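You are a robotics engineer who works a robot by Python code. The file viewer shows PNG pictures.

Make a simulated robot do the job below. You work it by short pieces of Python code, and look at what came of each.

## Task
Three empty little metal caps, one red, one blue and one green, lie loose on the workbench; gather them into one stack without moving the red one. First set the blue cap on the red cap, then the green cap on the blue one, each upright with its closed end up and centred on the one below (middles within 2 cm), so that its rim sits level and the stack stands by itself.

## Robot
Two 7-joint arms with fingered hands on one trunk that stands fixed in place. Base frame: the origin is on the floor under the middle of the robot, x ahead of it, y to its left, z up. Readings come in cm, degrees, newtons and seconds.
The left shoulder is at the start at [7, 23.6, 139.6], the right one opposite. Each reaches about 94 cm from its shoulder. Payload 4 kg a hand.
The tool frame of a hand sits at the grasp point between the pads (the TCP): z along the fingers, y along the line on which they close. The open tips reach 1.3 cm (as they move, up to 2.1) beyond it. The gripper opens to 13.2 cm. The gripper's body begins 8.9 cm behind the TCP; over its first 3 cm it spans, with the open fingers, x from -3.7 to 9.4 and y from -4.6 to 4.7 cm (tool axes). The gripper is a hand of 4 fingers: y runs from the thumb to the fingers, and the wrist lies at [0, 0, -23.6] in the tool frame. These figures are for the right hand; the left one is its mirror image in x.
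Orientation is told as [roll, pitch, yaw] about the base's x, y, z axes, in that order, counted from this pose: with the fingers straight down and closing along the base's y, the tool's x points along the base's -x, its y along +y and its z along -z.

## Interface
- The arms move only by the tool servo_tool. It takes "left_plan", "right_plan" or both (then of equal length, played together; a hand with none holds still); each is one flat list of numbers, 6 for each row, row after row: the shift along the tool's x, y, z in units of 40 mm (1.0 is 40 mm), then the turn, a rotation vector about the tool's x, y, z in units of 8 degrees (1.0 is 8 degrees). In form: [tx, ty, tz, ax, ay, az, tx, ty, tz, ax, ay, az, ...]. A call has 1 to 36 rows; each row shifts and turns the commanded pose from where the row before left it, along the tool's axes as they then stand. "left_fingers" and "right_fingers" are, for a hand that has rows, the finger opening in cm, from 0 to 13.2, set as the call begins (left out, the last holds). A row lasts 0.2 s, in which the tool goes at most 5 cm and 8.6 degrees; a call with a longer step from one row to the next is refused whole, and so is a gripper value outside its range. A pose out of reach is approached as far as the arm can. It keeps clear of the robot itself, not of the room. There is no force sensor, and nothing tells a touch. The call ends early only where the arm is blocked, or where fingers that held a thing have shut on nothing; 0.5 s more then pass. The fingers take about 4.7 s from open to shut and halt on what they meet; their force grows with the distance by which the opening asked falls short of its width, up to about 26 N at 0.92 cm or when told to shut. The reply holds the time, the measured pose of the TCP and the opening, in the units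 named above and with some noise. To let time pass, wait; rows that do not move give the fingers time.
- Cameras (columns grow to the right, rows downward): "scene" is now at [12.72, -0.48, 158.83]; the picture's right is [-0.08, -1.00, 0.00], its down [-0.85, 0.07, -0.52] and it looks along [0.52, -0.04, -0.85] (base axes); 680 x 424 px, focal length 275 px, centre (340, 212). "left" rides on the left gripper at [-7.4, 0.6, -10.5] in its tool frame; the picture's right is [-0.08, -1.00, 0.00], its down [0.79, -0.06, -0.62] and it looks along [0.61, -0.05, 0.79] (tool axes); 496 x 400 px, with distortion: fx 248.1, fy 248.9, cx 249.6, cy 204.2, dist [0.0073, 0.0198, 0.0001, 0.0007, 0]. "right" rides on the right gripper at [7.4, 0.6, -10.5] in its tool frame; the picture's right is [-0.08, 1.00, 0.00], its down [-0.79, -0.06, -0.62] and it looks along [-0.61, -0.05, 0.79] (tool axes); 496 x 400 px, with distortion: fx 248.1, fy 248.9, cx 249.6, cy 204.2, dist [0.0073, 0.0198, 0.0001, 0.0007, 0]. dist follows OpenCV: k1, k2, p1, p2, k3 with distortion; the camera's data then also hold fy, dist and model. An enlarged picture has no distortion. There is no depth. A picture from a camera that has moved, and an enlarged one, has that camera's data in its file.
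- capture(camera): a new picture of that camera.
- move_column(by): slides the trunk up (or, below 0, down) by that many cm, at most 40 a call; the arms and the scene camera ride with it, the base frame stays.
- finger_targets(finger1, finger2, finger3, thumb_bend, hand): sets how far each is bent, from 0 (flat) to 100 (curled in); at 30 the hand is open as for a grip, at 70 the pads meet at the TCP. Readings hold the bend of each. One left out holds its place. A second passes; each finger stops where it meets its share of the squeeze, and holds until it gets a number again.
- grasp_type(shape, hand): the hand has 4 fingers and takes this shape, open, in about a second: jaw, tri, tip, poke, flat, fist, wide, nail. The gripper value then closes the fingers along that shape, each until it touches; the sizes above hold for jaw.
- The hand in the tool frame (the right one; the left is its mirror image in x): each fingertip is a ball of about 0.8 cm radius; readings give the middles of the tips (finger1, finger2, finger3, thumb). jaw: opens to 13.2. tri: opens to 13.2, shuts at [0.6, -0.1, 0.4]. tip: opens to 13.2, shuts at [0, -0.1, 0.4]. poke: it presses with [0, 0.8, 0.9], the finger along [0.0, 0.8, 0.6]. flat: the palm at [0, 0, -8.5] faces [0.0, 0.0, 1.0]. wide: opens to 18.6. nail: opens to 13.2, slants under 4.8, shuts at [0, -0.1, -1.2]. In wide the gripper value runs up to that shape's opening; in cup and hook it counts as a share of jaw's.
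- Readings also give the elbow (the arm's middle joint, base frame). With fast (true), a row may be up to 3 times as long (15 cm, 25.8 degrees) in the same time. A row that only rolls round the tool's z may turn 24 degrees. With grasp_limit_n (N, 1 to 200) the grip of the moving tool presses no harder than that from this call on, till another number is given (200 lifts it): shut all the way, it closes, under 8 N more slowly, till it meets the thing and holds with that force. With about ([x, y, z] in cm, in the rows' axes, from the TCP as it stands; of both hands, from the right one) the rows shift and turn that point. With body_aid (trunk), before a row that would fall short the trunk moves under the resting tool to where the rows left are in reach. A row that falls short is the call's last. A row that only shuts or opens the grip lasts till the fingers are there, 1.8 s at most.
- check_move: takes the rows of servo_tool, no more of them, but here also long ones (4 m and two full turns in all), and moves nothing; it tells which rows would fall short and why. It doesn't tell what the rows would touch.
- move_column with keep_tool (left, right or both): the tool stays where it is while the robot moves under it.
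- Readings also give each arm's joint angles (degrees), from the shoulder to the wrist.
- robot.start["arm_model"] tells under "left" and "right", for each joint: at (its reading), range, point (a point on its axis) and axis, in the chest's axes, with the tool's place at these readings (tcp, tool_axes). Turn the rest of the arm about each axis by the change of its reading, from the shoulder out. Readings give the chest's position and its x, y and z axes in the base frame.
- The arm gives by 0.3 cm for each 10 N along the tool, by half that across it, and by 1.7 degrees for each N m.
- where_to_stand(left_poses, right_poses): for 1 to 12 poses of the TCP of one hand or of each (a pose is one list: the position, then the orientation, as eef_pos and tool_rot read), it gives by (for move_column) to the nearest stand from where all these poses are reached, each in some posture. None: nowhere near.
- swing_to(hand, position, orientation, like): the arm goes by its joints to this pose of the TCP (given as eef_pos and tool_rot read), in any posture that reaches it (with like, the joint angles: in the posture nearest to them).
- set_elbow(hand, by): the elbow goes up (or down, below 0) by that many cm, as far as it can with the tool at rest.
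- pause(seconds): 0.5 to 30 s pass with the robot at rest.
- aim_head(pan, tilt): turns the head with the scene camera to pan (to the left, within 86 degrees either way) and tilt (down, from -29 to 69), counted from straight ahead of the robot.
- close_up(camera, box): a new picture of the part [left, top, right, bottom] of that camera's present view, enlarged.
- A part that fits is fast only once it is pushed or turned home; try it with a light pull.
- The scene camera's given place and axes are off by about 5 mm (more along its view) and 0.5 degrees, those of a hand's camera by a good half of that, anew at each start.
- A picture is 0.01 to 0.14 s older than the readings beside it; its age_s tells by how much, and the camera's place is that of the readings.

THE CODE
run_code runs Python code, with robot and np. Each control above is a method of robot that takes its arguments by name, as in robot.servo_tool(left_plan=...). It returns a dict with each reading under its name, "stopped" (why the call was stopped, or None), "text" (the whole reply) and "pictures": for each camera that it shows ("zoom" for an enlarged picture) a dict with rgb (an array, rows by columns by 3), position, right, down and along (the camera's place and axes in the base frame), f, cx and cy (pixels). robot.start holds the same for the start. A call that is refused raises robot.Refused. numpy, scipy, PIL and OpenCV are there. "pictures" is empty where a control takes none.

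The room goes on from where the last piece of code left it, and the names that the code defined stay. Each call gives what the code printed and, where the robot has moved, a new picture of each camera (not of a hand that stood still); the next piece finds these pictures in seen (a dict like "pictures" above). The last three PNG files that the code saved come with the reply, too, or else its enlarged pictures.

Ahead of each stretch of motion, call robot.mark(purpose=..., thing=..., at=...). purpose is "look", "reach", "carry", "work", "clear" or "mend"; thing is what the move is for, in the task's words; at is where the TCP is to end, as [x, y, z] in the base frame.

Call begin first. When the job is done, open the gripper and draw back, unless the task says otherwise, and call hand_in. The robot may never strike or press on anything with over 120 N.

Request:
begin()

```text
The code runs in /workdir/runs/start0.
time: 0.0
left_eef_pos: [61.56, 26.74, 111.61]
left_tool_rot: [0.0, 0.1, 0.1]
left_gripper_width: 13.17
left_shape: jaw
left_bend: [30.0, 30.0, 30.0, 30.0]
left_fingertips: [[-2.34, 7.32, 0.51], [-0.03, 7.45, 0.51], [2.33, 7.41, 0.62], [-0.03, -7.66, 0.45]]
left_joint angles: [102.9, 35.2, -106.1, 77.3, -83.8, 12.0, -138.7]
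left_elbow: [36.94, 41.15, 145.34]
right_eef_pos: [60.67, -29.53, 109.26]
right_tool_rot: [0.0, 0.0, 0.0]
right_gripper_width: 13.21
right_shape: jaw
right_bend: [30.0, 30.0, 30.0, 30.0]
right_fingertips: [[2.33, 7.39, 0.56], [0.03, 7.43, 0.54], [-2.21, 7.45, 0.47], [-0.04, -7.5, 0.37]]
right_joint angles: [110.1, -23.0, 123.0, 83.0, 67.4, 21.1, 121.1]
right_elbow: [38.6, -12.38, 149.41]
trunk travel left (down, up): [-87.5, 6.5]
chest position: [0.68, 0.05, 139.49]
chest axes: [[1.0, -0.0002, -0.0045], [0.0002, 1.0, -0.0007], [0.0045, 0.0007, 1.0]]
head pan, tilt: [-4.8, 58.4]
at 0 s; pictures: scene, right, left
```

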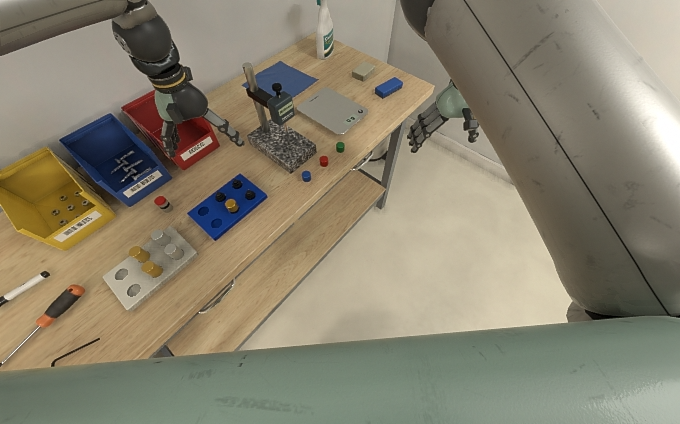

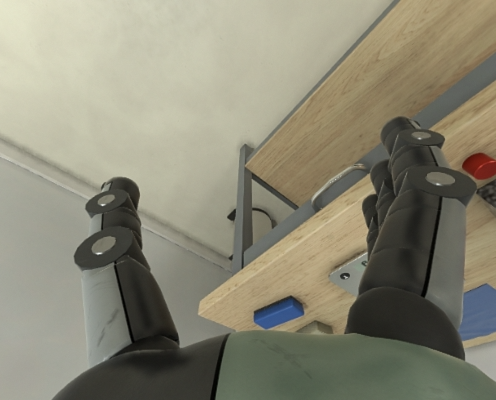

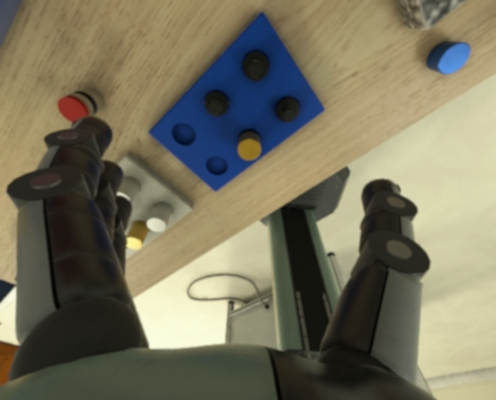

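```python
from PIL import Image
import json
S=robot.start
for k,v in S['pictures'].items():
    print(k,{a:(b if a!='rgb' else b.shape) for a,b in v.items()})
print({k:v for k,v in S.items() if k not in('pictures','text')})
z1=robot.close_up(camera='scene',box=[280,125,370,195])
print(z1['text'])
Z1=z1['pictures']['zoom']
print({a:(b if a!='rgb' else b.shape) for a,b in Z1.items()})
Image.fromarray(Z1['rgb']).save('z1.png')
z2=robot.close_up(camera='left',box=[396,0,496,100]); Z2=z2['pictures']['zoom']; Image.fromarray(Z2['rgb']).save('z2.png')
z3=robot.close_up(camera='right',box=[416,130,496,210]); Z3=z3['pictures']['zoom']; Image.fromarray(Z3['rgb']).save('z3.png')
```

```text
scene {'position': array([ 12.72,  -0.48, 158.83]), 'right': array([-0.0844, -0.9964,  0.001 ]), 'down': array([-0.8513,  0.0715, -0.5198]), 'along': array([ 0.5179, -0.0447, -0.8543]), 'f': 275.3, 'cx': 340.0, 'cy': 212.0, 'age_s': 0.102, 'rgb': (424, 680, 3)}
right {'position': array([ 53.39, -29.03, 119.84]), 'right': array([0.0784, 0.9969, 0.0015]), 'down': array([ 0.7848, -0.0626,  0.6166]), 'along': array([ 0.6148, -0.0471, -0.7872]), 'f': 248.1, 'cx': 249.6, 'cy': 204.2, 'fy': 248.9, 'dist': array([0.0073, 0.0198, 0.0001, 0.0007, 0.    ]), 'model': 'radial', 'age_s': 0.091, 'rgb': (400, 496, 3)}
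left {'position': array([ 69.18,  27.46, 122.1 ]), 'right': array([ 7.69e-02, -9.97e-01, -8.00e-04]), 'down': array([-0.7837, -0.061 ,  0.6182]), 'along': array([-0.6164, -0.0469, -0.7861]), 'f': 248.1, 'cx': 249.6, 'cy': 204.2, 'fy': 248.9, 'dist': array([0.0073, 0.0198, 0.0001, 0.0007, 0.    ]), 'model': 'radial', 'age_s': 0.113, 'rgb': (400, 496, 3)}
{'stopped': None, 'time': 0.0, 'left_eef_pos': [61.56, 26.74, 111.61], 'left_tool_rot': [0.0, 0.1, 0.1], 'left_gripper_width': 13.17, 'left_shape': 'jaw', 'left_bend': [30.0, 30.0, 30.0, 30.0], 'left_fingertips': [[-2.34, 7.32, 0.51], [-0.03, 7.45, 0.51], [2.33, 7.41, 0.62], [-0.03, -7.66, 0.45]], 'left_joint angles': [102.9, 35.2, -106.1, 77.3, -83.8, 12.0, -138.7], 'left_elbow': [36.94, 41.15, 145.34], 'right_eef_pos': [60.67, -29.53, 109.26], 'right_tool_rot': [0.0, 0.0, 0.0], 'right_gripper_width': 13.21, 'right_shape': 'jaw', 'right_bend': [30.0, 30.0, 30.0, 30.0], 'right_fingertips': [[2.33, 7.39, 0.56], [0.03, 7.43, 0.54], [-2.21, 7.45, 0.47], [-0.04, -7.5, 0.37]], 'right_joint angles': [110.1, -23.0, 123.0, 83.0, 67.4, 21.1, 121.1], 'right_elbow': [38.6, -12.38, 149.41], 'trunk travel left (down, up)': [-87.5, 6.5], 'chest position': [0.68, 0.05, 139.49], 'chest axes': [[1.0, -0.0002, -0.0045], [0.0002, 1.0, -0.0007], [0.0045, 0.0007, 1.0]], 'head pan, tilt': [-4.8, 58.4], 'arm_model': {'left': {'at': [102.91, 35.23, -106.15, 77.32, -83.77, 12.02, -138.74], 'range': [[-66.0, 170.0], [-23.0, 147.0], [-147.0, 147.0], [2.0, 144.0], [-84.0, 84.0], [-115.0, 115.0], [-172.0, 172.0]], 'point': [[6.38, 16.13, 0.07], [6.38, 23.46, 0.07], [14.67, 29.47, 2.02], [35.9, 41.03, 6.09], [59.29, 25.44, 3.95], [60.43, 26.67, -3.72], [60.47, 26.68, -9.22]], 'axis': [[0.0, -1.0, -0.0007], [-0.2278, -0.0007, 0.9737], [-0.7953, -0.5768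, -0.1865], [0.0626, 0.2278, -0.9717], [-0.6436, -0.7349, -0.2138], [-0.7515, 0.6597, -0.0054], [-0.0078, -0.0007, 1.0]], 'slides': [False, False, False, False, False, False, False], 'tcp': [60.61, 26.69, -27.35], 'tool_axes': [[-1.0, 0.0002, -0.0078], [0.0002, 1.0, 0.0007], [0.0078, 0.0007, -1.0]]}, 'right': {'at': [110.11, -23.04, 122.96, 83.05, 67.37, 21.06, 121.12], 'range': [[-66.0, 170.0], [-23.0, 147.0], [-147.0, 147.0], [2.0, 144.0], [-84.0, 84.0], [-115.0, 115.0], [-172.0, 172.0]], 'point': [[6.38, -16.32, 0.05], [6.38, -23.65, 0.04], [15.37, -19.57, 3.38], [37.9, -12.48, 9.93], [57.16, -31.1, 1.14], [59.63, -29.64, -6.16], [59.68, -29.64, -11.66]], 'axis': [[0.0, -1.0, -0.0007], [0.348, 0.0006, -0.9375], [0.8627, 0.3912, 0.3205], [0.0923, 0.5013, -0.8604], [0.7962, 0.4818, 0.3661], [-0.5164, 0.8563, -0.0037], [0.0082, 0.0006, -1.0]], 'slides': [False, False, False, False, False, False, False], 'tcp': [59.83, -29.63, -29.79], 'tool_axes': [[-1.0, 0.0004, -0.0082], [0.0004, 1.0, 0.0006], [0.0082, 0.0006, -1.0]]}}}
6.06 times; it has an f, cx and cy of its own
{'position': array([ 12.72,  -0.48, 158.83]), 'right': array([-0.0844, -0.9964,  0.001 ]), 'down': array([-0.8513,  0.0715, -0.5198]), 'along': array([ 0.5179, -0.0447, -0.8543]), 'f': 1667.5, 'cx': 430.9, 'cy': 527.0, 'age_s': 0.102, 'rgb': (424, 680, 3)}
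at 0 s; pictures: z1.png, z2.png, z3.png
```

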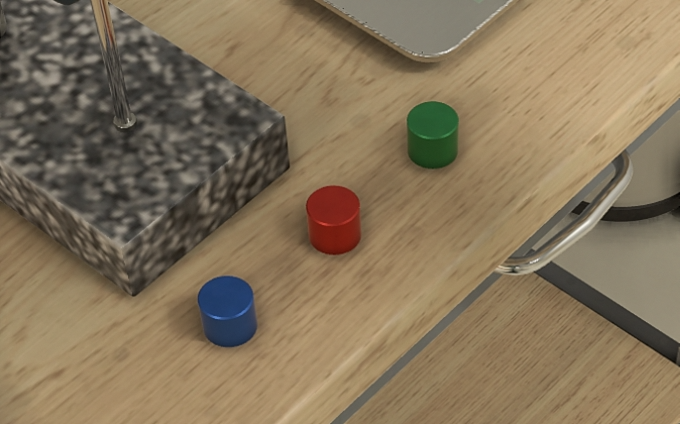

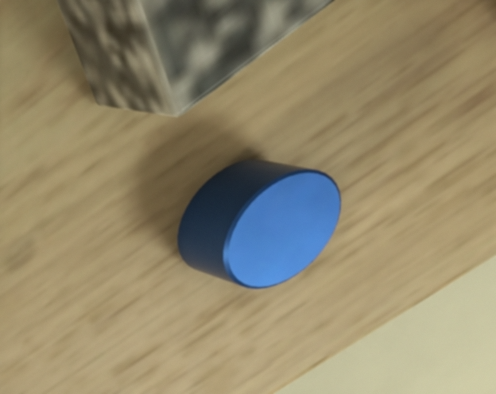

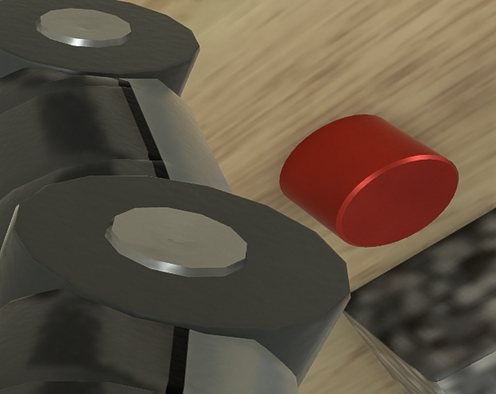

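```python
import cv2
def ray(P,u,v):
    f=P['f'];fy=P.get('fy',f)
    if 'dist' in P:
        K=np.array([[f,0,P['cx']],[0,fy,P['cy']],[0,0,1]])
        x,y=cv2.undistortPoints(np.array([[[u,v]]],float),K,np.array(P['dist']))[0,0]
    else: x=(u-P['cx'])/f;y=(v-P['cy'])/fy
    d=np.array(P['along'])+x*np.array(P['right'])+y*np.array(P['down'])
    return np.array(P['position'],float),d/np.linalg.norm(d)
def proj(P,X):
    X=np.atleast_2d(X)-np.array(P['position'])
    c=np.stack([X@P['right'],X@P['down'],X@P['along']],1)
    f=P['f'];fy=P.get('fy',f)
    x=c[:,0]/c[:,2];y=c[:,1]/c[:,2]
    if 'dist' in P:
        k1,k2,p1,p2,k3=P['dist'];r2=x*x+y*y;s=1+k1*r2+k2*r2*r2
        x,y=x*s+2*p1*x*y+p2*(r2+2*x*x),y*s+p1*(r2+2*y*y)+2*p2*x*y
    return np.stack([f*x+P['cx'],fy*y+P['cy']],1)
def tri(*rs):
    A=np.zeros((3,3));b=np.zeros(3)
    for o,d in rs:
        M=np.eye(3)-np.outer(d,d);A+=M;b+=M@o
    X=np.linalg.solve(A,b)
    return X,[np.linalg.norm(np.cross(X-o,d)) for o,d in rs]
def onz(P,u,v,z):
    o,d=ray(P,u,v);return o+d*(z-o[2])/d[2]
np.set_printoptions(precision=2,suppress=True)
print(tri(ray(Z1,226,297),ray(Z2,283,229)))
print(tri(ray(Z1,333,205),ray(Z3,398,200)))
print('granite top corner',tri(ray(Z1,122,250),ray(Z2,176,114)))
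print('granite bottom corner',tri(ray(Z1,134,295),ray(Z2,98,103)))
z=robot.close_up(camera='scene',box=[210,40,440,200]); Z4=z['pictures']['zoom']; Image.fromarray(Z4['rgb']).save('z4.png')
```

```text
(array([66.76,  5.71, 92.53]), [np.float64(0.6831946994755892), np.float64(0.6831946994756037)])
(array([72.27, -0.57, 92.69]), [np.float64(0.550054512054403), np.float64(0.5500545120544009)])
granite top corner (array([68.96, 10.72, 94.14]), [np.float64(0.647560408919265), np.float64(0.6475604089192434)])
granite bottom corner (array([68.98, 10.72, 90.53]), [np.float64(0.7077459081946145), np.float64(0.7077459081946108)])
at 0 s; pictures: z4.png
```

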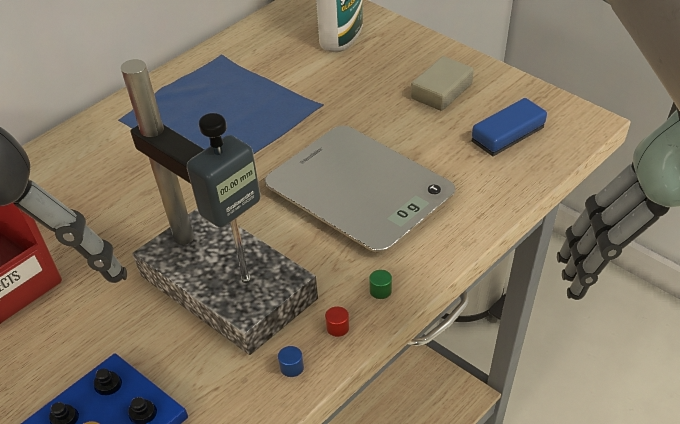

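```python
from scipy.spatial.transform import Rotation as Rot
from scipy.optimize import least_squares
R0=np.diag([-1.,1,-1])
def rpy2R(r): return Rot.from_euler('xyz',r,degrees=True).as_matrix()@R0
def R2rpy(R): return Rot.from_matrix(R@R0.T).as_euler('xyz',degrees=True)
for n,(u,v) in dict(b=(226,297),r=(333,205),g=(432,120)).items(): print(n,onz(Z1,u,v,92.5))
print('granite',[onz(Z4,u,v,94.1) for u,v in [(245,335),(316,281),(200,207),(134,252)]])
print('edge',[onz(Z4,u,v,90.3) for u,v in [(302,423),(628,120)]])
print('scale',[onz(Z4,u,v,91.3) for u,v in [(377,250),(457,187),(263,180)]])
print('probe',onz(Z4,246,279,94.1),'post',onz(Z4,182,236,94.1))
for yaw in (15,30,41):
  for tilt in (0,10,15,20,25,30,40):
    out=[]
    for p in ([66.8,5.7,93],[72.3,-0.6,96],[78,-7,93]):
        try:
            r=robot.where_to_stand(right_poses=[p+[0,-tilt,yaw]])
            out.append(r.get('by',r['text']))
        except Exception as e: out.append(str(e))
    print(yaw,tilt,out)
print(r)
```

```text
b [67.44  5.27 92.5 ]
r [73.18 -0.48 92.5 ]
g [78.89 -6.21 92.5 ]
granite [array([69.54, 10.27, 94.1 ]), array([77.4 ,  1.76, 94.1 ]), array([91.96, 16.39, 94.1 ]), array([84.27, 24.25, 94.1 ])]
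edge [array([59.33,  4.33, 90.3 ]), array([110.95, -46.93,  90.3 ])]
scale [array([85.09, -6.31, 91.3 ]), array([ 96.55, -18.47,  91.3 ]), array([100.3 ,   8.53,  91.3 ])]
probe [78.44 10.25 94.1 ] post [86.66 18.43 94.1 ]
15 0 [None, None, None]
15 10 [-20.0, -20.0, None]
15 15 [-20.0, -20.0, -20.0]
15 20 [-20.0, -20.0, -20.0]
15 25 [-20.0, -20.0, -20.0]
15 30 [-20.0, -20.0, -20.0]
15 40 [-10.0, -10.0, -30.0]
30 0 [None, None, None]
30 10 [-20.0, -20.0, None]
30 15 [-20.0, -20.0, -20.0]
30 20 [-20.0, -20.0, -20.0]
30 25 [-20.0, -20.0, -20.0]
30 30 [-10.0, -20.0, -20.0]
30 40 [-10.0, -10.0, -20.0]
41 0 [-20.0, None, None]
41 10 [-20.0, -20.0, None]
41 15 [-20.0, -20.0, None]
41 20 [-20.0, -20.0, -20.0]
41 25 [-20.0, -20.0, -20.0]
41 30 [-20.0, -20.0, -20.0]
41 40 [-10.0, -20.0, -20.0]
{'stopped': None, 'text': 'by: -20.0', 'by': -20.0, 'pictures': {}}
at 0 s; pictures: scene
```

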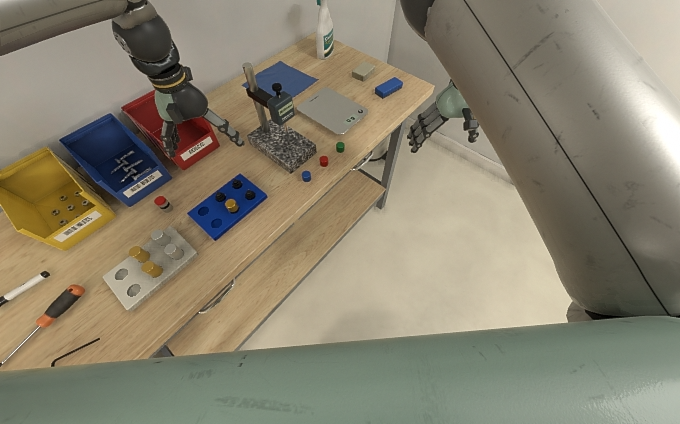

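```python
AM=S['arm_model']
def fk(side,q,chest=np.array([0.68,0.05,139.49]),CA=np.array(S['chest axes'])):
    m=AM[side];R=np.eye(3);t=np.zeros(3);pts=[]
    for i in range(7):
        p=np.array(m['point'][i]);a=np.array(m['axis'][i]);a=a/np.linalg.norm(a)
        pts.append(R@p+t)
        Ri=Rot.from_rotvec(a*np.radians(q[i]-m['at'][i])).as_matrix()
        t=t+R@(p-Ri@p);R=R@Ri
    tcp=R@np.array(m['tcp'])+t;Rt=R@np.array(m['tool_axes']).T
    C=CA.T
    return C@tcp+chest,C@Rt,np.array(pts)@C.T+chest
def ik(side,p,R,q0,dz=0,w=0.002):
    rg=np.array(AM[side]['range']);ch=np.array([0.68,0.05,139.49+dz])
    q0=np.clip(q0,rg[:,0]+.01,rg[:,1]-.01)
    def f(q):
        a,b,_=fk(side,q,ch);return np.r_[a-p,Rot.from_matrix(b@R.T).as_rotvec()*30,w*(q-q0)]
    r=least_squares(f,q0,bounds=(rg[:,0],rg[:,1]))
    return r.x,np.linalg.norm(r.fun[:6]),fk(side,r.x,ch)[2][3]
for side in('left','right'):
    q=np.array(S[side+'_joint angles']);print(fk(side,q)[0])
    for dz in(0,-5,-10,-15,-20,-25):
        q,e,el=ik(side,np.array(S[side+'_eef_pos']),rpy2R([0,0,0]),q,dz);print(side,dz,q,round(e,2),el)
for dz in (-15,-20):
  q=np.array(S['right_joint angles'])
  for p,r in [([67,5.5,93],[0,-14,40]),([72.8,-.5,95],[0,-14,40]),([78.5,-6.3,93],[0,-17,0]),([78.5,-6.3,93],[0,-20,0]),([72.8,-.5,97],[0,-17,0])]:
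    q,e,el=ik('right',np.array(p),rpy2R(r),q,dz);print(dz,p,r,q,round(e,2),el)
# finger joints in tool frame
PR=S['pictures']['right'];Rt=rpy2R(S['right_tool_rot']);pt=np.array(S['right_eef_pos'])
def toolx(P,u,v,x,Rt,pt):
    o,d=ray(P,u,v);o=Rt.T@(o-pt);d=Rt.T@d;return o+d*(x-o[0])/d[0]
print([toolx(PR,u,v,3.3,Rt,pt) for u,v in[(440,179),(421,135)]],[toolx(PR,u,v,1.1,Rt,pt) for u,v in[(104,245),(107,200)]])
z=robot.close_up(camera='scene',box=[390,70,510,170]); Z5=z['pictures']['zoom']; Image.fromarray(Z5['rgb']).save('z5.png')
z=robot.close_up(camera='scene',box=[130,60,270,170]); Z6=z['pictures']['zoom']; Image.fromarray(Z6['rgb']).save('z6.png')
```

```text
[ 61.18  26.68 111.87]
left 0 [ 102.61   34.49 -106.44   75.72  -83.63   12.31 -139.57] 0.0 [ 36.87  40.69 145.27]
left -5 [ 110.9    32.99 -112.33   76.16  -84.     19.42 -139.24] 0.0 [ 36.19  39.98 144.36]
left -10 [ 118.98   30.36 -118.82   75.14  -84.     27.21 -140.11] 0.0 [ 35.24  38.69 143.39]
left -15 [ 126.41   26.51 -125.83   72.52  -84.     35.7  -142.43] 0.0 [ 34.09  36.73 142.16]
left -20 [ 132.94   21.1  -134.13   68.14  -84.     45.57 -146.44] 0.0 [ 32.88  33.91 140.54]
left -25 [ 138.07   13.49 -145.4    61.73  -84.     58.32 -152.77] 0.0 [ 31.84  29.88 138.23]
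[ 60.36 -29.59 109.43]
right 0 [109.79 -22.58 123.26  81.88  67.3   21.54 121.73] 0.0 [ 38.76 -12.69 149.1 ]
right -5 [114.65 -22.61 122.17  82.04  71.16  25.44 122.78] 0.0 [ 37.82 -12.7  146.8 ]
right -10 [119.35 -21.89 121.52  80.7   75.14  29.82 124.84] 0.0 [ 36.82 -13.13 144.37]
right -15 [123.9  -20.28 121.58  77.73  79.3   34.65 128.18] 0.0 [ 35.78 -14.07 141.84]
right -20 [128.26 -17.51 122.8   72.82  83.82  40.06 133.22] 0.0 [ 34.74 -15.67 139.18]
right -25 [134.73 -12.   131.11  67.5   84.    50.58 138.29] 0.0 [ 32.99 -18.69 137.31]
-15 [67, 5.5, 93] [0, -14, 40] [ 89.34 -23.   107.77   2.    78.8   12.95 157.88] 2.57 [ 40.18 -12.78 123.18]
-15 [72.8, -0.5, 95] [0, -14, 40] [ 91.09 -18.05  93.9    2.    78.34  -2.11 155.93] 0.16 [ 41.04 -15.82 124.95]
-15 [78.5, -6.3, 93] [0, -17, 0] [ 91.76 -17.48 129.12  16.13  58.55  35.03 165.92] 0.01 [ 40.96 -15.49 123.58]
-15 [78.5, -6.3, 93] [0, -20, 0] [ 91.75 -23.   112.7   22.71  61.92  19.42 172.  ] 0.34 [ 40.18 -12.69 124.32]
-15 [72.8, -0.5, 97] [0, -17, 0] [ 96.92 -23.   134.47  18.06  64.28  41.73 172.  ] 2.75 [ 39.93 -12.09 126.3 ]
-20 [67, 5.5, 93] [0, -14, 40] [ 94.43 -23.   109.49   2.    83.43  13.16 159.38] 2.45 [ 40.16 -12.75 121.03]
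-20 [72.8, -0.5, 95] [0, -14, 40] [ 95.75 -16.5  107.21   2.    82.21   9.66 153.18] 0.0 [ 41.13 -16.61 122.02]
-20 [78.5, -6.3, 93] [0, -17, 0] [ 96.57 -17.18 131.27  16.58  62.75  37.66 167.34] 0.0 [ 40.95 -15.6  121.34]
-20 [78.5, -6.3, 93] [0, -20, 0] [ 96.93 -23.   114.96  23.69  65.84  21.57 172.  ] 0.35 [ 40.05 -12.65 122.19]
-20 [72.8, -0.5, 97] [0, -17, 0] [102.81 -23.   138.45  20.6   67.07  44.72 172.  ] 2.54 [ 39.54 -11.95 124.5 ]
[array([ 3.3 ,  5.28, -4.92]), array([ 3.3 ,  6.23, -2.17])] [array([ 1.1 , -5.17, -4.48]), array([ 1.1 , -6.35, -1.72])]
at 0 s; pictures: z5.png, z6.png
```

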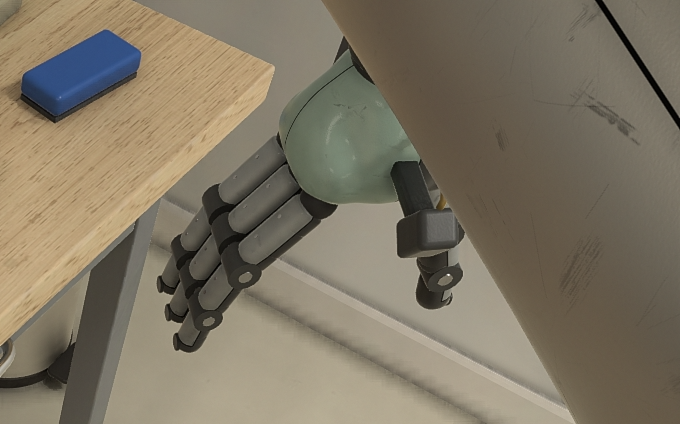

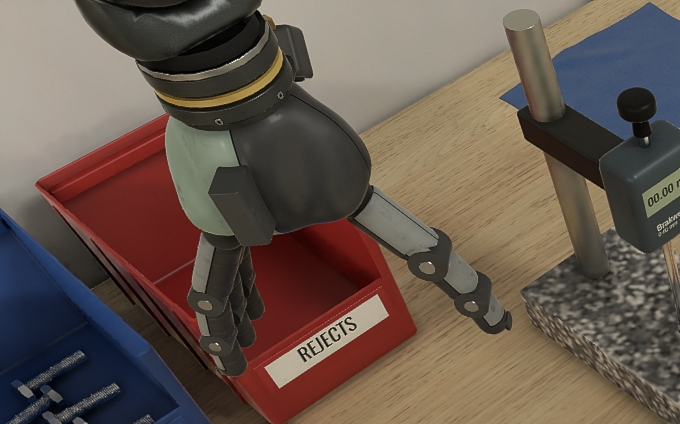

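```python
rng=np.random.default_rng(0)
rg=np.array(AM['right']['range'])
for dz in (-17,-22):
  for p,r in [([67,5.5,92],[0,-15,25]),([67,5.5,92],[0,-15,40]),([72.8,-.5,94],[0,-15,35]),([78.5,-6.3,92],[0,-16,25]),([72.8,-.5,96],[0,-16,25])]:
    sols=[]
    for k in range(40):
        q0=np.array([100,0,rng.uniform(-140,140),40,rng.uniform(-80,80),rng.uniform(-80,80),rng.uniform(-170,170)])
        q,e,el=ik('right',np.array(p),rpy2R(r),q0,dz)
        if e<0.05: sols.append(np.r_[q,el])
    sols=sorted(sols,key=lambda s:s[2])
    print(dz,p,r,len(sols))
    for s in sols[::max(1,len(sols)//7)]: print('   ',np.round(s))
```

```text
-17 [67, 5.5, 92] [0, -15, 25] 18
    [ 116.  -13. -147.   69.  -27.   30.   71.   38.  -14.  135.]
    [ 116.  -13. -147.   69.  -27.   30.   71.   38.  -14.  135.]
    [ 106.   -5. -123.   63.  -54.   18.   49.   41.  -18.  130.]
    [ 100.   -3. -111.   59.  -64.   10.   41.   41.  -19.  127.]
    [  99.   -2. -110.   59.  -65.    9.   40.   41.  -19.  127.]
    [ 90.  -1. -90.  53. -77.  -8.  29.  42. -20. 122.]
    [  44.  -17.  -24.   70.   18. -103. -102.   32.  -12.  101.]
    [  54.  -23.    5.   54.  -76. -105.  -27.   35.  -10.  106.]
    [  54.  -23.    5.   53.  -76. -105.  -27.   35.  -10.  106.]
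-17 [67, 5.5, 92] [0, -15, 40] 18
    [ 116.  -10. -147.   69.  -24.   31.   55.   39.  -16.  135.]
    [ 116.  -10. -147.   69.  -24.   31.   55.   39.  -16.  135.]
    [ 116.  -10. -147.   69.  -25.   31.   55.   39.  -16.  135.]
    [ 104.   -2. -119.   62.  -55.   19.   31.   41.  -20.  129.]
    [ 87.  -0. -84.  52. -78.  -9.  10.  42. -20. 121.]
    [ 81.  -2. -69.  48. -84. -22.   4.  41. -20. 118.]
    [  44.  -19.  -18.   70.   12. -103. -116.   32.  -11.  101.]
    [  57.  -23.   11.   48.  -83. -104.  -38.   36.  -11.  108.]
    [  57.  -23.   11.   48.  -84. -104.  -37.   36.  -11.  108.]
-17 [72.8, -0.5, 94] [0, -15, 35] 22
    [ 112.   -6. -147.   58.  -30.   38.   48.   40.  -18.  133.]
    [ 111.   -5. -144.   57.  -34.   37.   45.   40.  -18.  132.]
    [  96.   -2. -105.   40.  -70.   13.   10.   42.  -20.  126.]
    [ 82.  -5. -47.  25. -83. -40. -17.  41. -18. 120.]
    [ 77.  -7. -26.  26. -82. -61. -24.  41. -18. 117.]
    [  54.  -17.  -13.   58.   26. -100. -129.   36.  -13.  105.]
    [ 71. -10.  -7.  31. -79. -81. -33.  40. -17. 114.]
    [  57.  -17.    5.   53.  -47. -100.  -70.   37.  -14.  107.]
-17 [78.5, -6.3, 92] [0, -16, 25] 35
    [ 101.   -6. -147.   37.  -37.   42.   43.   41.  -18.  127.]
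    [  94.  -10. -134.   20.  -56.   39.   22.   41.  -16.  123.]
    [ 85.  -7. -25.   2. -56. -55. -47.  41. -18. 122.]
    [  65.  -17.   -2.   37.   38.  -85. -138.   38.  -13.  111.]
    [  85.  -18.   31.    2.   56.  -55. -159.   41.  -15.  122.]
    [ 97. -16. 147.  27.  51.  39. 125.  41. -16. 124.]
    [ 97. -16. 147.  27.  51.  39. 125.  41. -16. 124.]
-17 [72.8, -0.5, 96] [0, -16, 25] 23
    [ 115.   -7. -147.   60.  -31.   36.   59.   39.  -18.  135.]
    [ 106.   -2. -123.   52.  -57.   24.   36.   41.  -20.  130.]
    [ 100.   -1. -109.   46.  -68.   14.   26.   41.  -20.  128.]
    [ 92.  -1. -85.  38. -79.  -6.  13.  42. -20. 124.]
    [ 90.  -2. -76.  35. -82. -15.   9.  42. -20. 123.]
    [  54.  -16.  -17.   61.   30. -102. -120.   36.  -13.  106.]
    [ 73. -10. -10.  32. -84. -80. -17.  41. -17. 115.]
    [  56.  -17.    2.   58.  -41. -102.  -64.   36.  -13.  106.]
-22 [67, 5.5, 92] [0, -15, 25] 16
    [ 122.  -12. -147.   71.  -26.   34.   72.   37.  -14.  133.]
    [ 120.  -10. -141.   70.  -35.   32.   66.   38.  -16.  132.]
    [ 111.   -5. -123.   64.  -56.   23.   50.   40.  -18.  128.]
    [ 96.  -2. -93.  54. -79.  -1.  31.  41. -19. 121.]
    [ 93.  -2. -84.  52. -83.  -9.  28.  42. -19. 119.]
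    [ 92.  -2. -82.  51. -84. -11.  27.  42. -19. 119.]
    [  56.  -16.  -37.   63.   60. -112. -133.   36.  -12.  101.]
    [  51.  -17.  -29.   69.   35. -109. -115.   34.  -12.   99.]
-22 [67, 5.5, 92] [0, -15, 40] 16
    [ 122.  -10. -147.   71.  -23.   36.   57.   37.  -16.  133.]
    [ 122.  -10. -147.   71.  -23.   36.   57.   37.  -16.  133.]
    [ 111.   -2. -122.   64.  -54.   25.   34.   40.  -19.  128.]
    [ 102.   -0. -106.   59.  -69.   13.   22.   41.  -20.  124.]
    [ 100.   -0. -100.   57.  -72.    9.   19.   41.  -20.  123.]
    [ 90.  -1. -79.  50. -84.  -9.  10.  42. -20. 118.]
    [  54.  -17.  -30.   65.   51. -111. -144.   35.  -12.  100.]
    [  49.  -19.  -20.   71.   20. -109. -121.   33.  -11.   98.]
-22 [72.8, -0.5, 94] [0, -15, 35] 19
    [ 117.   -6. -147.   59.  -30.   42.   49.   39.  -18.  131.]
    [ 117.   -6. -147.   59.  -30.   42.   49.   39.  -18.  131.]
    [ 113.   -4. -136.   55.  -45.   38.   37.   40.  -19.  129.]
    [ 99.  -3. -99.  36. -77.  12.   6.  41. -19. 123.]
    [ 94.  -5. -77.  26. -84.  -9.  -5.  41. -18. 120.]
    [  63.  -17.  -20.   50.   56. -106. -153.   38.  -12.  105.]
    [  57.  -17.  -10.   61.   12. -105. -117.   36.  -13.  102.]
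    [ 77. -11.  -1.  26. -84. -86. -30.  41. -17. 113.]
    [ 74. -13.   8.  30. -81. -95. -35.  40. -16. 111.]
    [  65.  -19.   14.   47.  -62. -106.  -58.   38.  -13.  106.]
-22 [78.5, -6.3, 92] [0, -16, 25] 34
    [ 106.   -6. -147.   39.  -39.   45.   43.   41.  -18.  125.]
    [ 106.   -6. -147.   39.  -39.   45.   43.   41.  -18.  125.]
    [  97.  -12. -136.   16.  -61.   45.   19.   41.  -14.  120.]
    [ 89.  -7. -21.   2. -59. -60. -45.  41. -18. 120.]
    [  63.  -13.   -4.   47.    8.  -95. -110.   39.  -16.  105.]
    [  74.  -19.    2.   27.   54.  -84. -153.   40.  -12.  112.]
    [101. -15. 147.  24.  57.  42. 130.  41. -17. 121.]
    [101. -15. 147.  25.  57.  42. 130.  41. -17. 121.]
    [101. -15. 147.  25.  57.  42. 130.  41. -17. 121.]
-22 [72.8, -0.5, 96] [0, -16, 25] 21
    [ 120.   -7. -147.   61.  -32.   41.   59.   38.  -18.  132.]
    [ 117.   -5. -138.   58.  -44.   37.   50.   39.  -19.  131.]
    [ 109.   -2. -120.   50.  -63.   27.   33.   40.  -20.  127.]
    [ 96.  -3. -81.  33. -84.  -7.  10.  41. -19. 122.]
    [  74.  -21.  -19.   33.   84. -102. -170.   39.  -10.  111.]
    [  58.  -18.   -2.   63.  -19. -107.  -82.   37.  -13.  102.]
    [  74.  -16.   12.   33.  -84. -102.  -23.   40.  -15.  111.]
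at 0 s; pictures: none, as the robot has not moved
```

```python
for dz in (-15,-20):
  print('dz',dz)
  for tilt in (15,18):
    for p,yaws in (([78.5,-6.3,92.7],(15,30,40)),([72.8,-.5,97],(40,50,60,70,80))):
      for yaw in yaws:
        q,e,el=ik('right',np.array(p),rpy2R([0,-tilt,yaw]),np.array([105,-15,140,35,65,40,125.]),dz);print(' R',p,tilt,yaw,np.round(q),round(e,2))
  for tilt in (10,15):
    for p,yaws in (([67,5.5,92.7],(25,40)),([72.8,-.5,95],(0,15,30,40))):
      for yaw in yaws:
        q,e,el=ik('left',np.array(p),rpy2R([0,-tilt,yaw]),np.array([115,10,-125,55,-70,35,-130.]),dz);print(' L',p,tilt,yaw,np.round(q),round(e,2))
```

```text
dz -15
 R [78.5, -6.3, 92.7] 15 15 [ 96. -16. 147.  25.  48.  42. 134.] 0.0
 R [78.5, -6.3, 92.7] 15 30 [ 92. -12. 147.  17.  54.  42. 124.] 0.36
 R [78.5, -6.3, 92.7] 15 40 [ 92. -11. 147.  17.  56.  40. 115.] 0.9
 R [72.8, -0.5, 97] 15 40 [ 92. -23.  84.  11.  81. -13. 154.] 0.52
 R [72.8, -0.5, 97] 15 50 [ 94. -23.  98.  16.  81.  -3. 137.] 0.06
 R [72.8, -0.5, 97] 15 60 [101. -21. 138.  30.  70.  29. 106.] 0.0
 R [72.8, -0.5, 97] 15 70 [ 97. -15. 147.  20.  70.  39.  98.] 0.19
 R [72.8, -0.5, 97] 15 80 [ 97. -15. 147.  20.  72.  38.  89.] 1.11
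 R [78.5, -6.3, 92.7] 18 15 [ 99. -21. 141.  36.  48.  31. 134.] 0.0
 R [78.5, -6.3, 92.7] 18 30 [ 96. -16. 141.  28.  54.  31. 123.] 0.0
 R [78.5, -6.3, 92.7] 18 40 [ 92. -11. 147.  17.  56.  38. 115.] 0.06
 R [72.8, -0.5, 97] 18 40 [ 92. -23.  85.  12.  79. -13. 153.] 1.54
 R [72.8, -0.5, 97] 18 50 [ 92. -23.  89.  15.  80. -14. 139.] 0.89
 R [72.8, -0.5, 97] 18 60 [ 94. -23. 103.  21.  80.  -3. 122.] 0.07
 R [72.8, -0.5, 97] 18 70 [ 98. -17. 140.  23.  72.  29.  99.] 0.0
 R [72.8, -0.5, 97] 18 80 [ 97. -14. 147.  19.  73.  36.  89.] 0.79
 L [67, 5.5, 92.7] 10 25 [ 103.    1. -120.   61.  -69.   15.  -94.] 0.0
 L [67, 5.5, 92.7] 10 40 [ 101.   -1. -119.   55.  -73.   16.  -82.] 0.0
 L [72.8, -0.5, 95] 10 0 [ 101.  -17. -141.   31.  -58.   42. -120.] 0.0
 L [72.8, -0.5, 95] 10 15 [  98.  -21. -147.   25.  -60.   47. -106.] 0.06
 L [72.8, -0.5, 95] 10 30 [  98.  -22. -147.   25.  -62.   46.  -92.] 0.88
 L [72.8, -0.5, 95] 10 40 [  98.  -22. -147.   25.  -63.   46.  -83.] 1.49
 L [67, 5.5, 92.7] 15 25 [ 104.    2. -120.   67.  -68.    9.  -89.] 0.0
 L [67, 5.5, 92.7] 15 40 [ 102.   -2. -120.   60.  -73.   11.  -78.] 0.0
 L [72.8, -0.5, 95] 15 0 [ 102.  -10. -127.   43.  -61.   24. -120.] 0.0
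 L [72.8, -0.5, 95] 15 15 [ 100.  -16. -131.   34.  -65.   27. -109.] 0.0
 L [72.8, -0.5, 95] 15 30 [  99.  -23. -147.   26.  -62.   42.  -90.] 0.07
 L [72.8, -0.5, 95] 15 40 [  99.  -23. -147.   28.  -63.   41.  -80.] 1.02
dz -20
 R [78.5, -6.3, 92.7] 15 15 [100. -16. 147.  24.  54.  44. 138.] 0.0
 R [78.5, -6.3, 92.7] 15 30 [ 97. -12. 147.  19.  59.  43. 128.] 0.42
 R [78.5, -6.3, 92.7] 15 40 [ 97. -12. 147.  19.  61.  42. 118.] 0.96
 R [72.8, -0.5, 97] 15 40 [ 98. -23.  97.  14.  84.  -2. 149.] 0.28
 R [72.8, -0.5, 97] 15 50 [103. -23. 122.  25.  79.  18. 127.] 0.01
 R [72.8, -0.5, 97] 15 60 [105. -19. 143.  27.  73.  35. 110.] 0.0
 R [72.8, -0.5, 97] 15 70 [102. -15. 147.  21.  75.  39. 102.] 0.55
 R [72.8, -0.5, 97] 15 80 [102. -15. 147.  21.  77.  39.  93.] 1.46
 R [78.5, -6.3, 92.7] 18 15 [104. -21. 141.  37.  52.  33. 136.] 0.0
 R [78.5, -6.3, 92.7] 18 30 [101. -17. 142.  30.  58.  33. 125.] 0.0
 R [78.5, -6.3, 92.7] 18 40 [ 97. -11. 147.  18.  61.  39. 118.] 0.09
 R [72.8, -0.5, 97] 18 40 [ 97. -23.  84.  12.  84. -16. 153.] 1.23
 R [72.8, -0.5, 97] 18 50 [ 98. -23.  96.  17.  84.  -7. 137.] 0.62
 R [72.8, -0.5, 97] 18 60 [108. -22. 138.  37.  72.  25. 105.] 0.0
 R [72.8, -0.5, 97] 18 70 [102. -14. 147.  21.  75.  37. 101.] 0.01
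 R [72.8, -0.5, 97] 18 80 [102. -14. 147.  20.  77.  36.  92.] 1.1
 L [67, 5.5, 92.7] 10 25 [ 108.    2. -119.   62.  -72.   19.  -95.] 0.0
 L [67, 5.5, 92.7] 10 40 [ 106.   -1. -119.   56.  -76.   19.  -83.] 0.0
 L [72.8, -0.5, 95] 10 0 [ 106.  -17. -142.   32.  -60.   47. -120.] 0.0
 L [72.8, -0.5, 95] 10 15 [ 104.  -21. -147.   27.  -62.   51. -107.] 0.15
 L [72.8, -0.5, 95] 10 30 [ 104.  -22. -147.   27.  -64.   50.  -93.] 0.97
 L [72.8, -0.5, 95] 10 40 [ 104.  -22. -147.   27.  -65.   50.  -84.] 1.59
 L [67, 5.5, 92.7] 15 25 [ 109.    3. -119.   68.  -71.   13.  -90.] 0.0
 L [67, 5.5, 92.7] 15 40 [ 107.   -2. -119.   61.  -76.   15.  -79.] 0.0
 L [72.8, -0.5, 95] 15 0 [ 107.  -10. -127.   43.  -64.   28. -121.] 0.0
 L [72.8, -0.5, 95] 15 15 [ 105.  -16. -131.   34.  -68.   32. -110.] 0.0
 L [72.8, -0.5, 95] 15 30 [ 104.  -23. -147.   28.  -65.   45.  -92.] 0.12
 L [72.8, -0.5, 95] 15 40 [ 105.  -23. -147.   29.  -66.   45.  -81.] 1.07
at 0 s; pictures: none, as the robot has not moved
```

```python
z=robot.close_up(camera='scene',box=[240,70,330,150]); Z7=z['pictures']['zoom']; Image.fromarray(Z7['rgb']).save('z7.png')
def up(P,box,k=4,name='u.png',pts=None):
    im=Image.fromarray(P['rgb']).crop(box).resize(((box[2]-box[0])*k,(box[3]-box[1])*k),Image.BICUBIC)
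    a=np.array(im)
    if pts is not None:
        for u,v in pts: cv2.circle(a,(int(round((u-box[0])*k)),int(round((v-box[1])*k))),1,(255,255,0),-1)
    Image.fromarray(a).save(name)
def mask(P,col,seed):
    a=P['rgb'].astype(float)+4;r,g,b=a[...,0],a[...,1],a[...,2]
    m={'b':b>1.05*r,'r':r>2.0*g,'g':g>1.15*r}[col]
    m=cv2.morphologyEx(m.astype(np.uint8),cv2.MORPH_CLOSE,np.ones((5,5),np.uint8))
    m=cv2.morphologyEx(m,cv2.MORPH_OPEN,np.ones((3,3),np.uint8))
    n,l=cv2.connectedComponents(m);m=(l==l[int(seed[1]),int(seed[0])]).astype(np.uint8)
    c=max(cv2.findContours(m,cv2.RETR_EXTERNAL,cv2.CHAIN_APPROX_NONE)[0],key=len)[:,0].astype(float)
    return c+0.5
ang=np.linspace(0,2*np.pi,120,endpoint=False)
def cyl(c,r,h):
    t=np.stack([c[0]+r*np.cos(ang),c[1]+r*np.sin(ang),np.full(len(ang),c[2])],1);return np.r_[t,t-[0,0,h]]
DIRS=np.stack([np.cos(ang[::5]),np.sin(ang[::5])],1)
def sup(p): return (p@DIRS.T).max(0)
def adj(P,e):
    Q=dict(P);B=np.stack([P['right'],P['down'],P['along']],1)
    B2=B@Rot.from_rotvec(np.radians(e[3:])).as_matrix()
    Q['position']=P['position']+B@e[:3];Q['right'],Q['down'],Q['along']=B2.T;return Q
obs=[('s',Z1,'b',mask(Z1,'b',(226,297))),('s',Z1,'r',mask(Z1,'r',(333,205))),('s',Z1,'g',mask(Z1,'g',(432,120))),('l',Z2,'b',mask(Z2,'b',(283,229))),('r',Z3,'r',mask(Z3,'r',(398,200)))]
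def solve(obs):
    def un(x): return dict(b=np.r_[x[0:2],x[6]],r=np.r_[x[2:4],x[6]],g=np.r_[x[4:6],x[6]]),x[7],x[8],dict(s=x[9:15],l=x[15:21],r=x[21:27])
    def f(x):
        C,r,h,E=un(x);res=[E['s']/[.4,.4,.6,.4,.4,.4],E['l']/[.22,.22,.3,.22,.22,.22],E['r']/[.22,.22,.3,.22,.22,.22]]
        for i,(cam,P,col,c) in enumerate(obs):
            n=x[27+3*i:30+3*i];res.append(n/0.04)
            res.append((sup(proj(adj(P,E[cam]),cyl(C[col]+n,r,h)))-sup(c)-0.5)/1.5)
        return np.concatenate(res)
    s=least_squares(f,np.r_[67,5.5,72.8,-.5,78.5,-6.3,92.5,1.4,2.2,np.zeros(18+3*len(obs))])
    print('sd',np.sqrt(np.diag(np.linalg.inv(s.jac.T@s.jac)))[:9],'cost',s.cost)
    return un(s.x)
C,rad,hh,E=solve(obs);print(C,rad,hh,E)
up(Z1,(180,90,480,360),3,'u1.png',np.concatenate([proj(adj(Z1,E['s']),cyl(C[k],rad,hh))[::4] for k in 'brg']))
up(Z2,(150,130,380,320),3,'u2.png',proj(adj(Z2,E['l']),cyl(C['b'],rad,hh))[::2])
```

```text
sd [0.21 0.2  0.23 0.2  0.27 0.22 0.28 0.01 0.04] cost 11.69185199195518
{'b': array([66.55,  5.82, 91.85]), 'r': array([72.21,  0.12, 91.85]), 'g': array([77.88, -5.59, 91.85])} 1.3757296091565476 2.3328110717938753 {'s': array([-0.19,  0.31,  0.65, -0.47, -0.21, -0.17]), 'l': array([ 0.02, -0.12, -0.16,  0.13,  0.04, -0.04]), 'r': array([-0.06, -0.01, -0.32,  0.03,  0.06, -0.01])}
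at 0 s; pictures: z7.png, u1.png, u2.png
```

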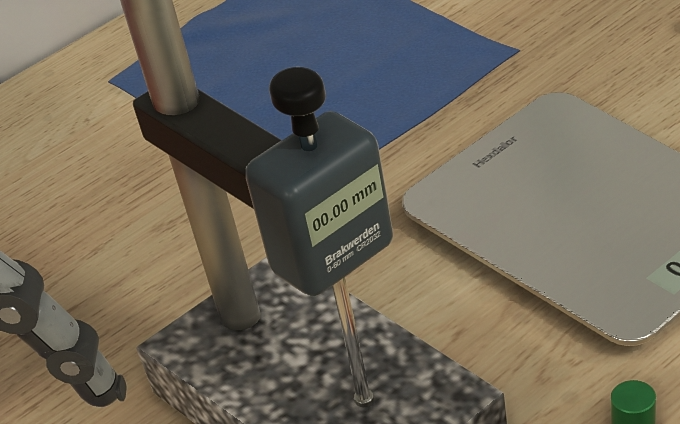

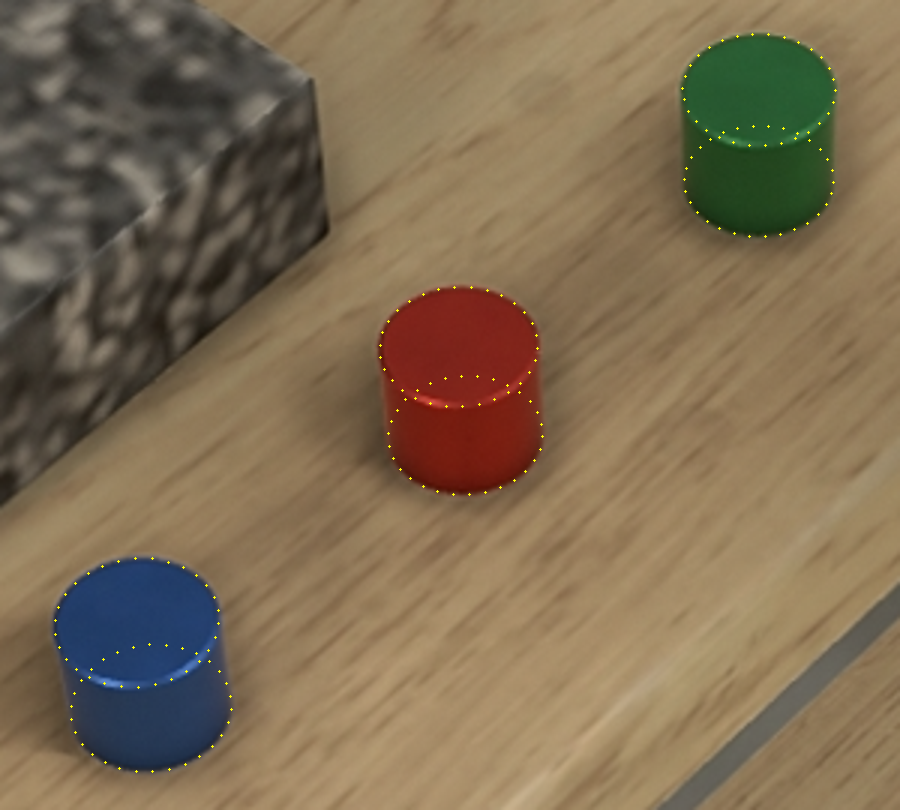

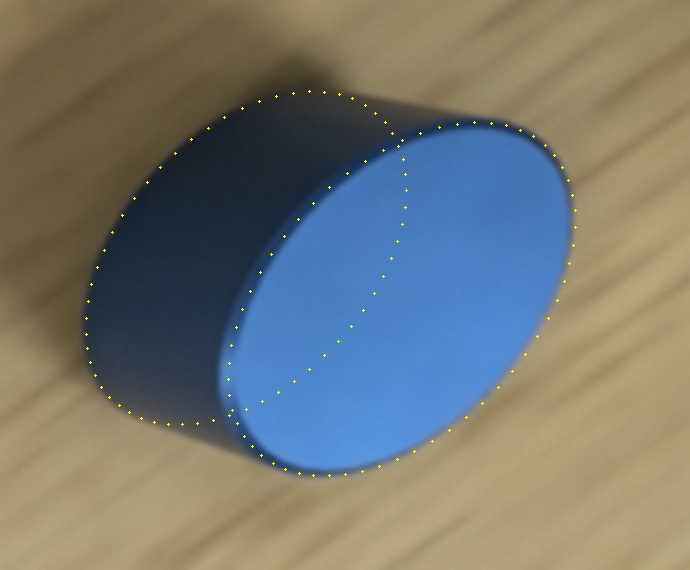

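```python
A7=adj(Z7,E['s']);pb=onz(A7,363,401,93.5);print('probe',pb)
nrm=np.array([.7071,.7071,0])
for u,v in[(283,190),(378,145),(310,292),(393,240)]:
    o,d=ray(A7,u,v);print(o+d*((pb@nrm-2)-o@nrm)/(d@nrm))
robot.mark(purpose='reach',thing='blue cap',at=[66.5,5.8,92.3])
r=robot.move_column(by=-15,keep_tool='both');print(r['text']);last=r
```

```text
probe [77.18 10.8  93.5 ]
[ 73.41  11.74 111.57]
[ 77.8    7.36 110.57]
[ 73.51  11.65 105.2 ]
[ 77.73   7.43 104.73]
time: 1.2
left_eef_pos: [61.55, 26.72, 111.64]
left_tool_rot: [-0.1, 0.1, 0.1]
left_gripper_width: 13.17
left_shape: jaw
left_bend: [30.0, 30.0, 30.0, 30.0]
left_fingertips: [[-2.34, 7.32, 0.51], [-0.03, 7.45, 0.51], [2.33, 7.41, 0.62], [-0.03, -7.66, 0.45]]
left_joint angles: [107.5, 34.5, -109.5, 77.7, -83.8, 15.9, -138.4]
left_elbow: [36.11, 41.04, 145.09]
right_eef_pos: [60.78, -29.45, 109.2]
right_tool_rot: [-0.1, 0.1, 0.0]
right_gripper_width: 13.21
right_shape: jaw
right_bend: [30.0, 30.0, 30.0, 30.0]
right_fingertips: [[2.33, 7.39, 0.56], [0.03, 7.43, 0.54], [-2.21, 7.45, 0.47], [-0.04, -7.5, 0.37]]
right_joint angles: [112.6, -23.2, 122.1, 83.1, 69.6, 23.1, 121.8]
right_elbow: [37.96, -12.35, 148.3]
right hand out of reach, approached as far as the arm can: row 1
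trunk travel left (down, up): [-84.7, 9.3]
chest position: [0.59, 0.08, 136.91]
chest axes: [[1.0, 0.0, -0.0044], [0.0, 1.0, -0.0007], [0.0044, 0.0007, 1.0]]
head pan, tilt: [-4.8, 58.4]
at 1 s; pictures: scene
```

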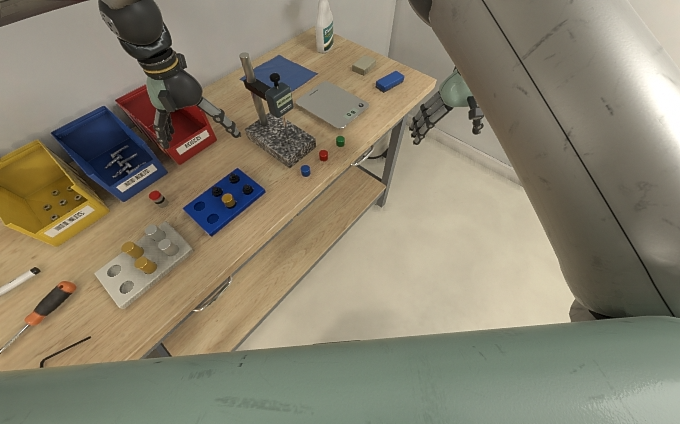

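```python
from scipy.interpolate import PchipInterpolator
def path(wps,step=3.0,astep=6.0,ease=True,n=None):
    W=np.array(wps,float)
    d=np.maximum(np.linalg.norm(np.diff(W[:,:3],axis=0),axis=1)/step,np.linalg.norm(np.diff(W[:,3:],axis=0),axis=1)/astep)
    s=np.r_[0,np.cumsum(np.maximum(d,1e-3))]
    if n is None: n=max(1,int(np.ceil(s[-1]*(1.25 if ease else 1))))
    t=np.linspace(0,1,n+1)
    if ease: t=0.5*t+0.5*(3*t*t-2*t**3)
    return PchipInterpolator(s,W,axis=0)(t*s[-1])
def rows(P):
    out=[]
    for a,b in zip(P[:-1],P[1:]):
        Ra,Rb=rpy2R(a[3:]),rpy2R(b[3:])
        out+=list(Ra.T@(b[:3]-a[:3])/4)+list(np.degrees(Rot.from_matrix(Ra.T@Rb).as_rotvec())/8)
    return [float(x) for x in out]
def pose(side): return np.r_[last[side+'_eef_pos'],last[side+'_tool_rot']]
for dz in (12,16):
    o=np.array([0,0,dz,0,0,0])
    for yawp,tilt in((58,15),(62,16),(50,14)):
        P=path([pose('right'),o+[76.5,-6.5,98,0,-tilt,22],o+[77.9,-5.6,92.3,0,-tilt,22],o+[77,-5.6,98,0,-tilt,28],o+[72.2,0.1,98,0,-tilt,yawp],o+[72.2,0.1,96.9,0,-tilt,yawp]],step=3.5,astep=7,ease=False)
        print(dz,yawp,len(P),robot.check_move(right_plan=rows(P))['text'])
    P=path([pose('left'),o+[65,5.8,99,0,-14,30],o+[66.5,5.8,92.3,0,-14,30],o+[66.5,5.8,96,0,-14,30],o+[72.2,0.1,96,0,-14,15],o+[72.2,0.1,94.6,0,-14,15]],step=3.5,astep=7,ease=False)
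    print(dz,len(P),robot.check_move(left_plan=rows(P))['text'])
```

```text
12 58 17 right hand would fall short: row 2, 3, 4, 5, 6, 7, 8, 9, 10, 11, 12, 13, 14, 15, 16 (row 2: the arm would meet the robot's body; short by 0.9 cm and 1.0 degrees; another posture of the arm reaches the last pose; with body_aid the robot looks for a place from which the rows are in reach)
right fingertips at the last pose, as now bent (base frame): [[64.7, 2.2, 108.0], [65.9, 4.0, 108.6], [67.0, 5.9, 109.2], [78.5, -3.9, 108.7]]
12 62 18 right hand would fall short: row 2, 3, 4, 5, 6, 7, 8, 9, 10, 11, 12, 13, 14, 15, 16, 17 (row 2: the arm would meet the robot's body; short by 0.9 cm and 1.0 degrees; another posture of the arm reaches the last pose; with body_aid the robot looks for a place from which the rows are in reach)
right fingertips at the last pose, as now bent (base frame): [[64.6, 1.6, 108.0], [65.6, 3.6, 108.6], [66.7, 5.5, 109.2], [78.8, -3.4, 108.7]]
12 50 16 right hand would fall short: row 2, 3, 4, 5, 6, 7, 8, 9, 10, 11, 12, 13, 14, 15 (row 2: the arm would meet the robot's body; short by 0.3 cm and 0.0 degrees; another posture of the arm reaches the last pose; with body_aid the robot looks for a place from which the rows are in reach)
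right fingertips at the last pose, as now bent (base frame): [[65.1, 3.2, 108.0], [66.5, 4.9, 108.6], [68.0, 6.6, 109.2], [77.9, -4.7, 108.7]]
12 13 every row is in reach
left fingertips at the last pose, as now bent (base frame): [[72.4, 7.9, 106.7], [70.3, 7.3, 106.2], [68.1, 6.7, 105.6], [74.1, -7.2, 106.2]]
16 58 18 right hand would fall short: row 2, 3, 4, 5, 6, 7, 8, 9, 10, 11, 12, 13, 14, 15, 16, 17 (row 2: the arm would meet the robot's body; short by 1.1 cm and 1.0 degrees; another posture of the arm reaches the last pose; with body_aid the robot looks for a place from which the rows are in reach)
right fingertips at the last pose, as now bent (base frame): [[64.7, 2.1, 112.0], [65.9, 4.0, 112.6], [67.0, 5.9, 113.2], [78.5, -3.9, 112.7]]
16 62 18 right hand would fall short: row 2, 3, 4, 5, 6, 7, 8, 9, 10, 11, 12, 13, 14, 15, 16, 17 (row 2: the arm would meet the robot's body; short by 1.2 cm and 1.0 degrees; another posture of the arm reaches the last pose; with body_aid the robot looks for a place from which the rows are in reach)
right fingertips at the last pose, as now bent (base frame): [[64.6, 1.6, 111.9], [65.6, 3.6, 112.6], [66.6, 5.5, 113.2], [78.7, -3.4, 112.7]]
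16 50 16 right hand would fall short: row 2, 3, 4, 5, 6, 7, 8, 9, 10, 11, 12, 13, 14, 15 (row 2: the arm would meet the robot's body; short by 0.9 cm and 1.0 degrees; another posture of the arm reaches the last pose; with body_aid the robot looks for a place from which the rows are in reach)
right fingertips at the last pose, as now bent (base frame): [[65.1, 3.1, 112.0], [66.5, 4.8, 112.6], [67.9, 6.5, 113.1], [77.9, -4.8, 112.7]]
16 13 every row is in reach
left fingertips at the last pose, as now bent (base frame): [[72.4, 7.9, 110.7], [70.3, 7.3, 110.2], [68.1, 6.7, 109.6], [74.1, -7.2, 110.3]]
at 1 s; pictures: scene
```

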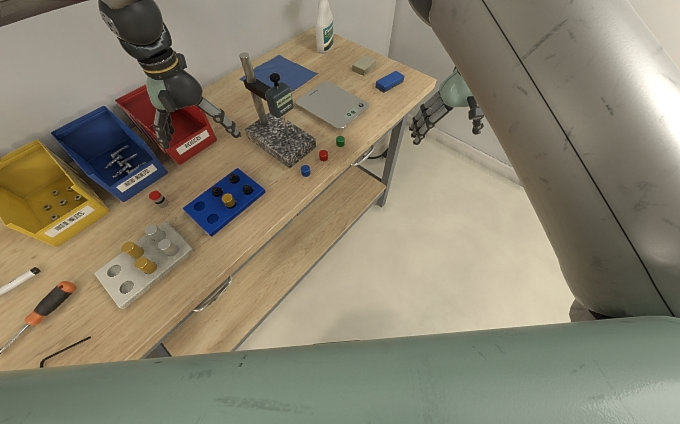

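```python
def ck(side,wps,**k):
    P=path([pose(side)]+wps,step=3.5,astep=7,ease=False)
    t=robot.check_move(**{side+'_plan':rows(P)})['text'].split('\n')[0]
    return len(P)-1,t
for dz in (8,12,16):
    o=np.array([0,0,dz,0,0,0])
    for yawp,tilt in((58,15),(64,17)):
        print('R',dz,yawp,ck('right',[o+[77,-24,98,0,-tilt,10],o+[78.5,-7,97,0,-tilt,22],o+[77.9,-5.6,92.3,0,-tilt,25],o+[77.9,-5.6,98,0,-tilt,30],o+[72.2,0.1,98,0,-tilt,yawp],o+[72.2,0.1,96.9,0,-tilt,yawp]]))
    for yaw,tilt in((-20,20),(-20,22),(-20,24),(-35,24),(-20,27),(0,30)):
        print('L',dz,yaw,tilt,ck('left',[o+[65,5.8,99,0,-14,30],o+[66.5,5.8,92.3,0,-14,30],o+[72.2,0.1,96,0,-14,15],o+[77,-5,98,0,-tilt,yaw],o+[77.5,-5.5,92.3,0,-tilt,yaw],o+[77.5,-5.5,98,0,-tilt,yaw],o+[72,0,97,0,-tilt,yaw]]))
```

```text
R 8 58 (18, 'every row is in reach')
R 8 64 (19, 'every row is in reach')
L 8 -20 20 (22, 'left hand would fall short: row 18 (row 18: joint 2, 3 at its end (1 is at the shoulder); short by 1.2 cm and 0.0 degrees; another posture of the arm reaches the last pose; with body_aid the robot looks for a place from which the rows are in reach)')
L 8 -20 22 (22, 'every row is in reach')
L 8 -20 24 (22, 'every row is in reach')
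L 8 -35 24 (24, 'every row is in reach')
L 8 -20 27 (22, 'every row is in reach')
L 8 0 30 (20, 'every row is in reach')
R 12 58 (18, 'every row is in reach')
R 12 64 (18, 'every row is in reach')
L 12 -20 20 (22, 'every row is in reach')
L 12 -20 22 (22, 'every row is in reach')
L 12 -20 24 (22, 'every row is in reach')
L 12 -35 24 (24, 'every row is in reach')
L 12 -20 27 (22, 'every row is in reach')
L 12 0 30 (20, 'every row is in reach')
R 16 58 (18, 'right hand would fall short: row 14 (row 14: joint 3 at its end (1 is at the shoulder); short by 0.7 cm and 2.0 degrees; another posture of the arm reaches the last pose; with body_aid the robot looks for a place from which the rows are in reach)')
R 16 64 (19, 'every row is in reach')
L 16 -20 20 (22, 'every row is in reach')
L 16 -20 22 (22, 'every row is in reach')
L 16 -20 24 (22, 'every row is in reach')
L 16 -35 24 (24, 'every row is in reach')
L 16 -20 27 (22, 'every row is in reach')
L 16 0 30 (20, 'every row is in reach')
at 1 s; pictures: scene
```

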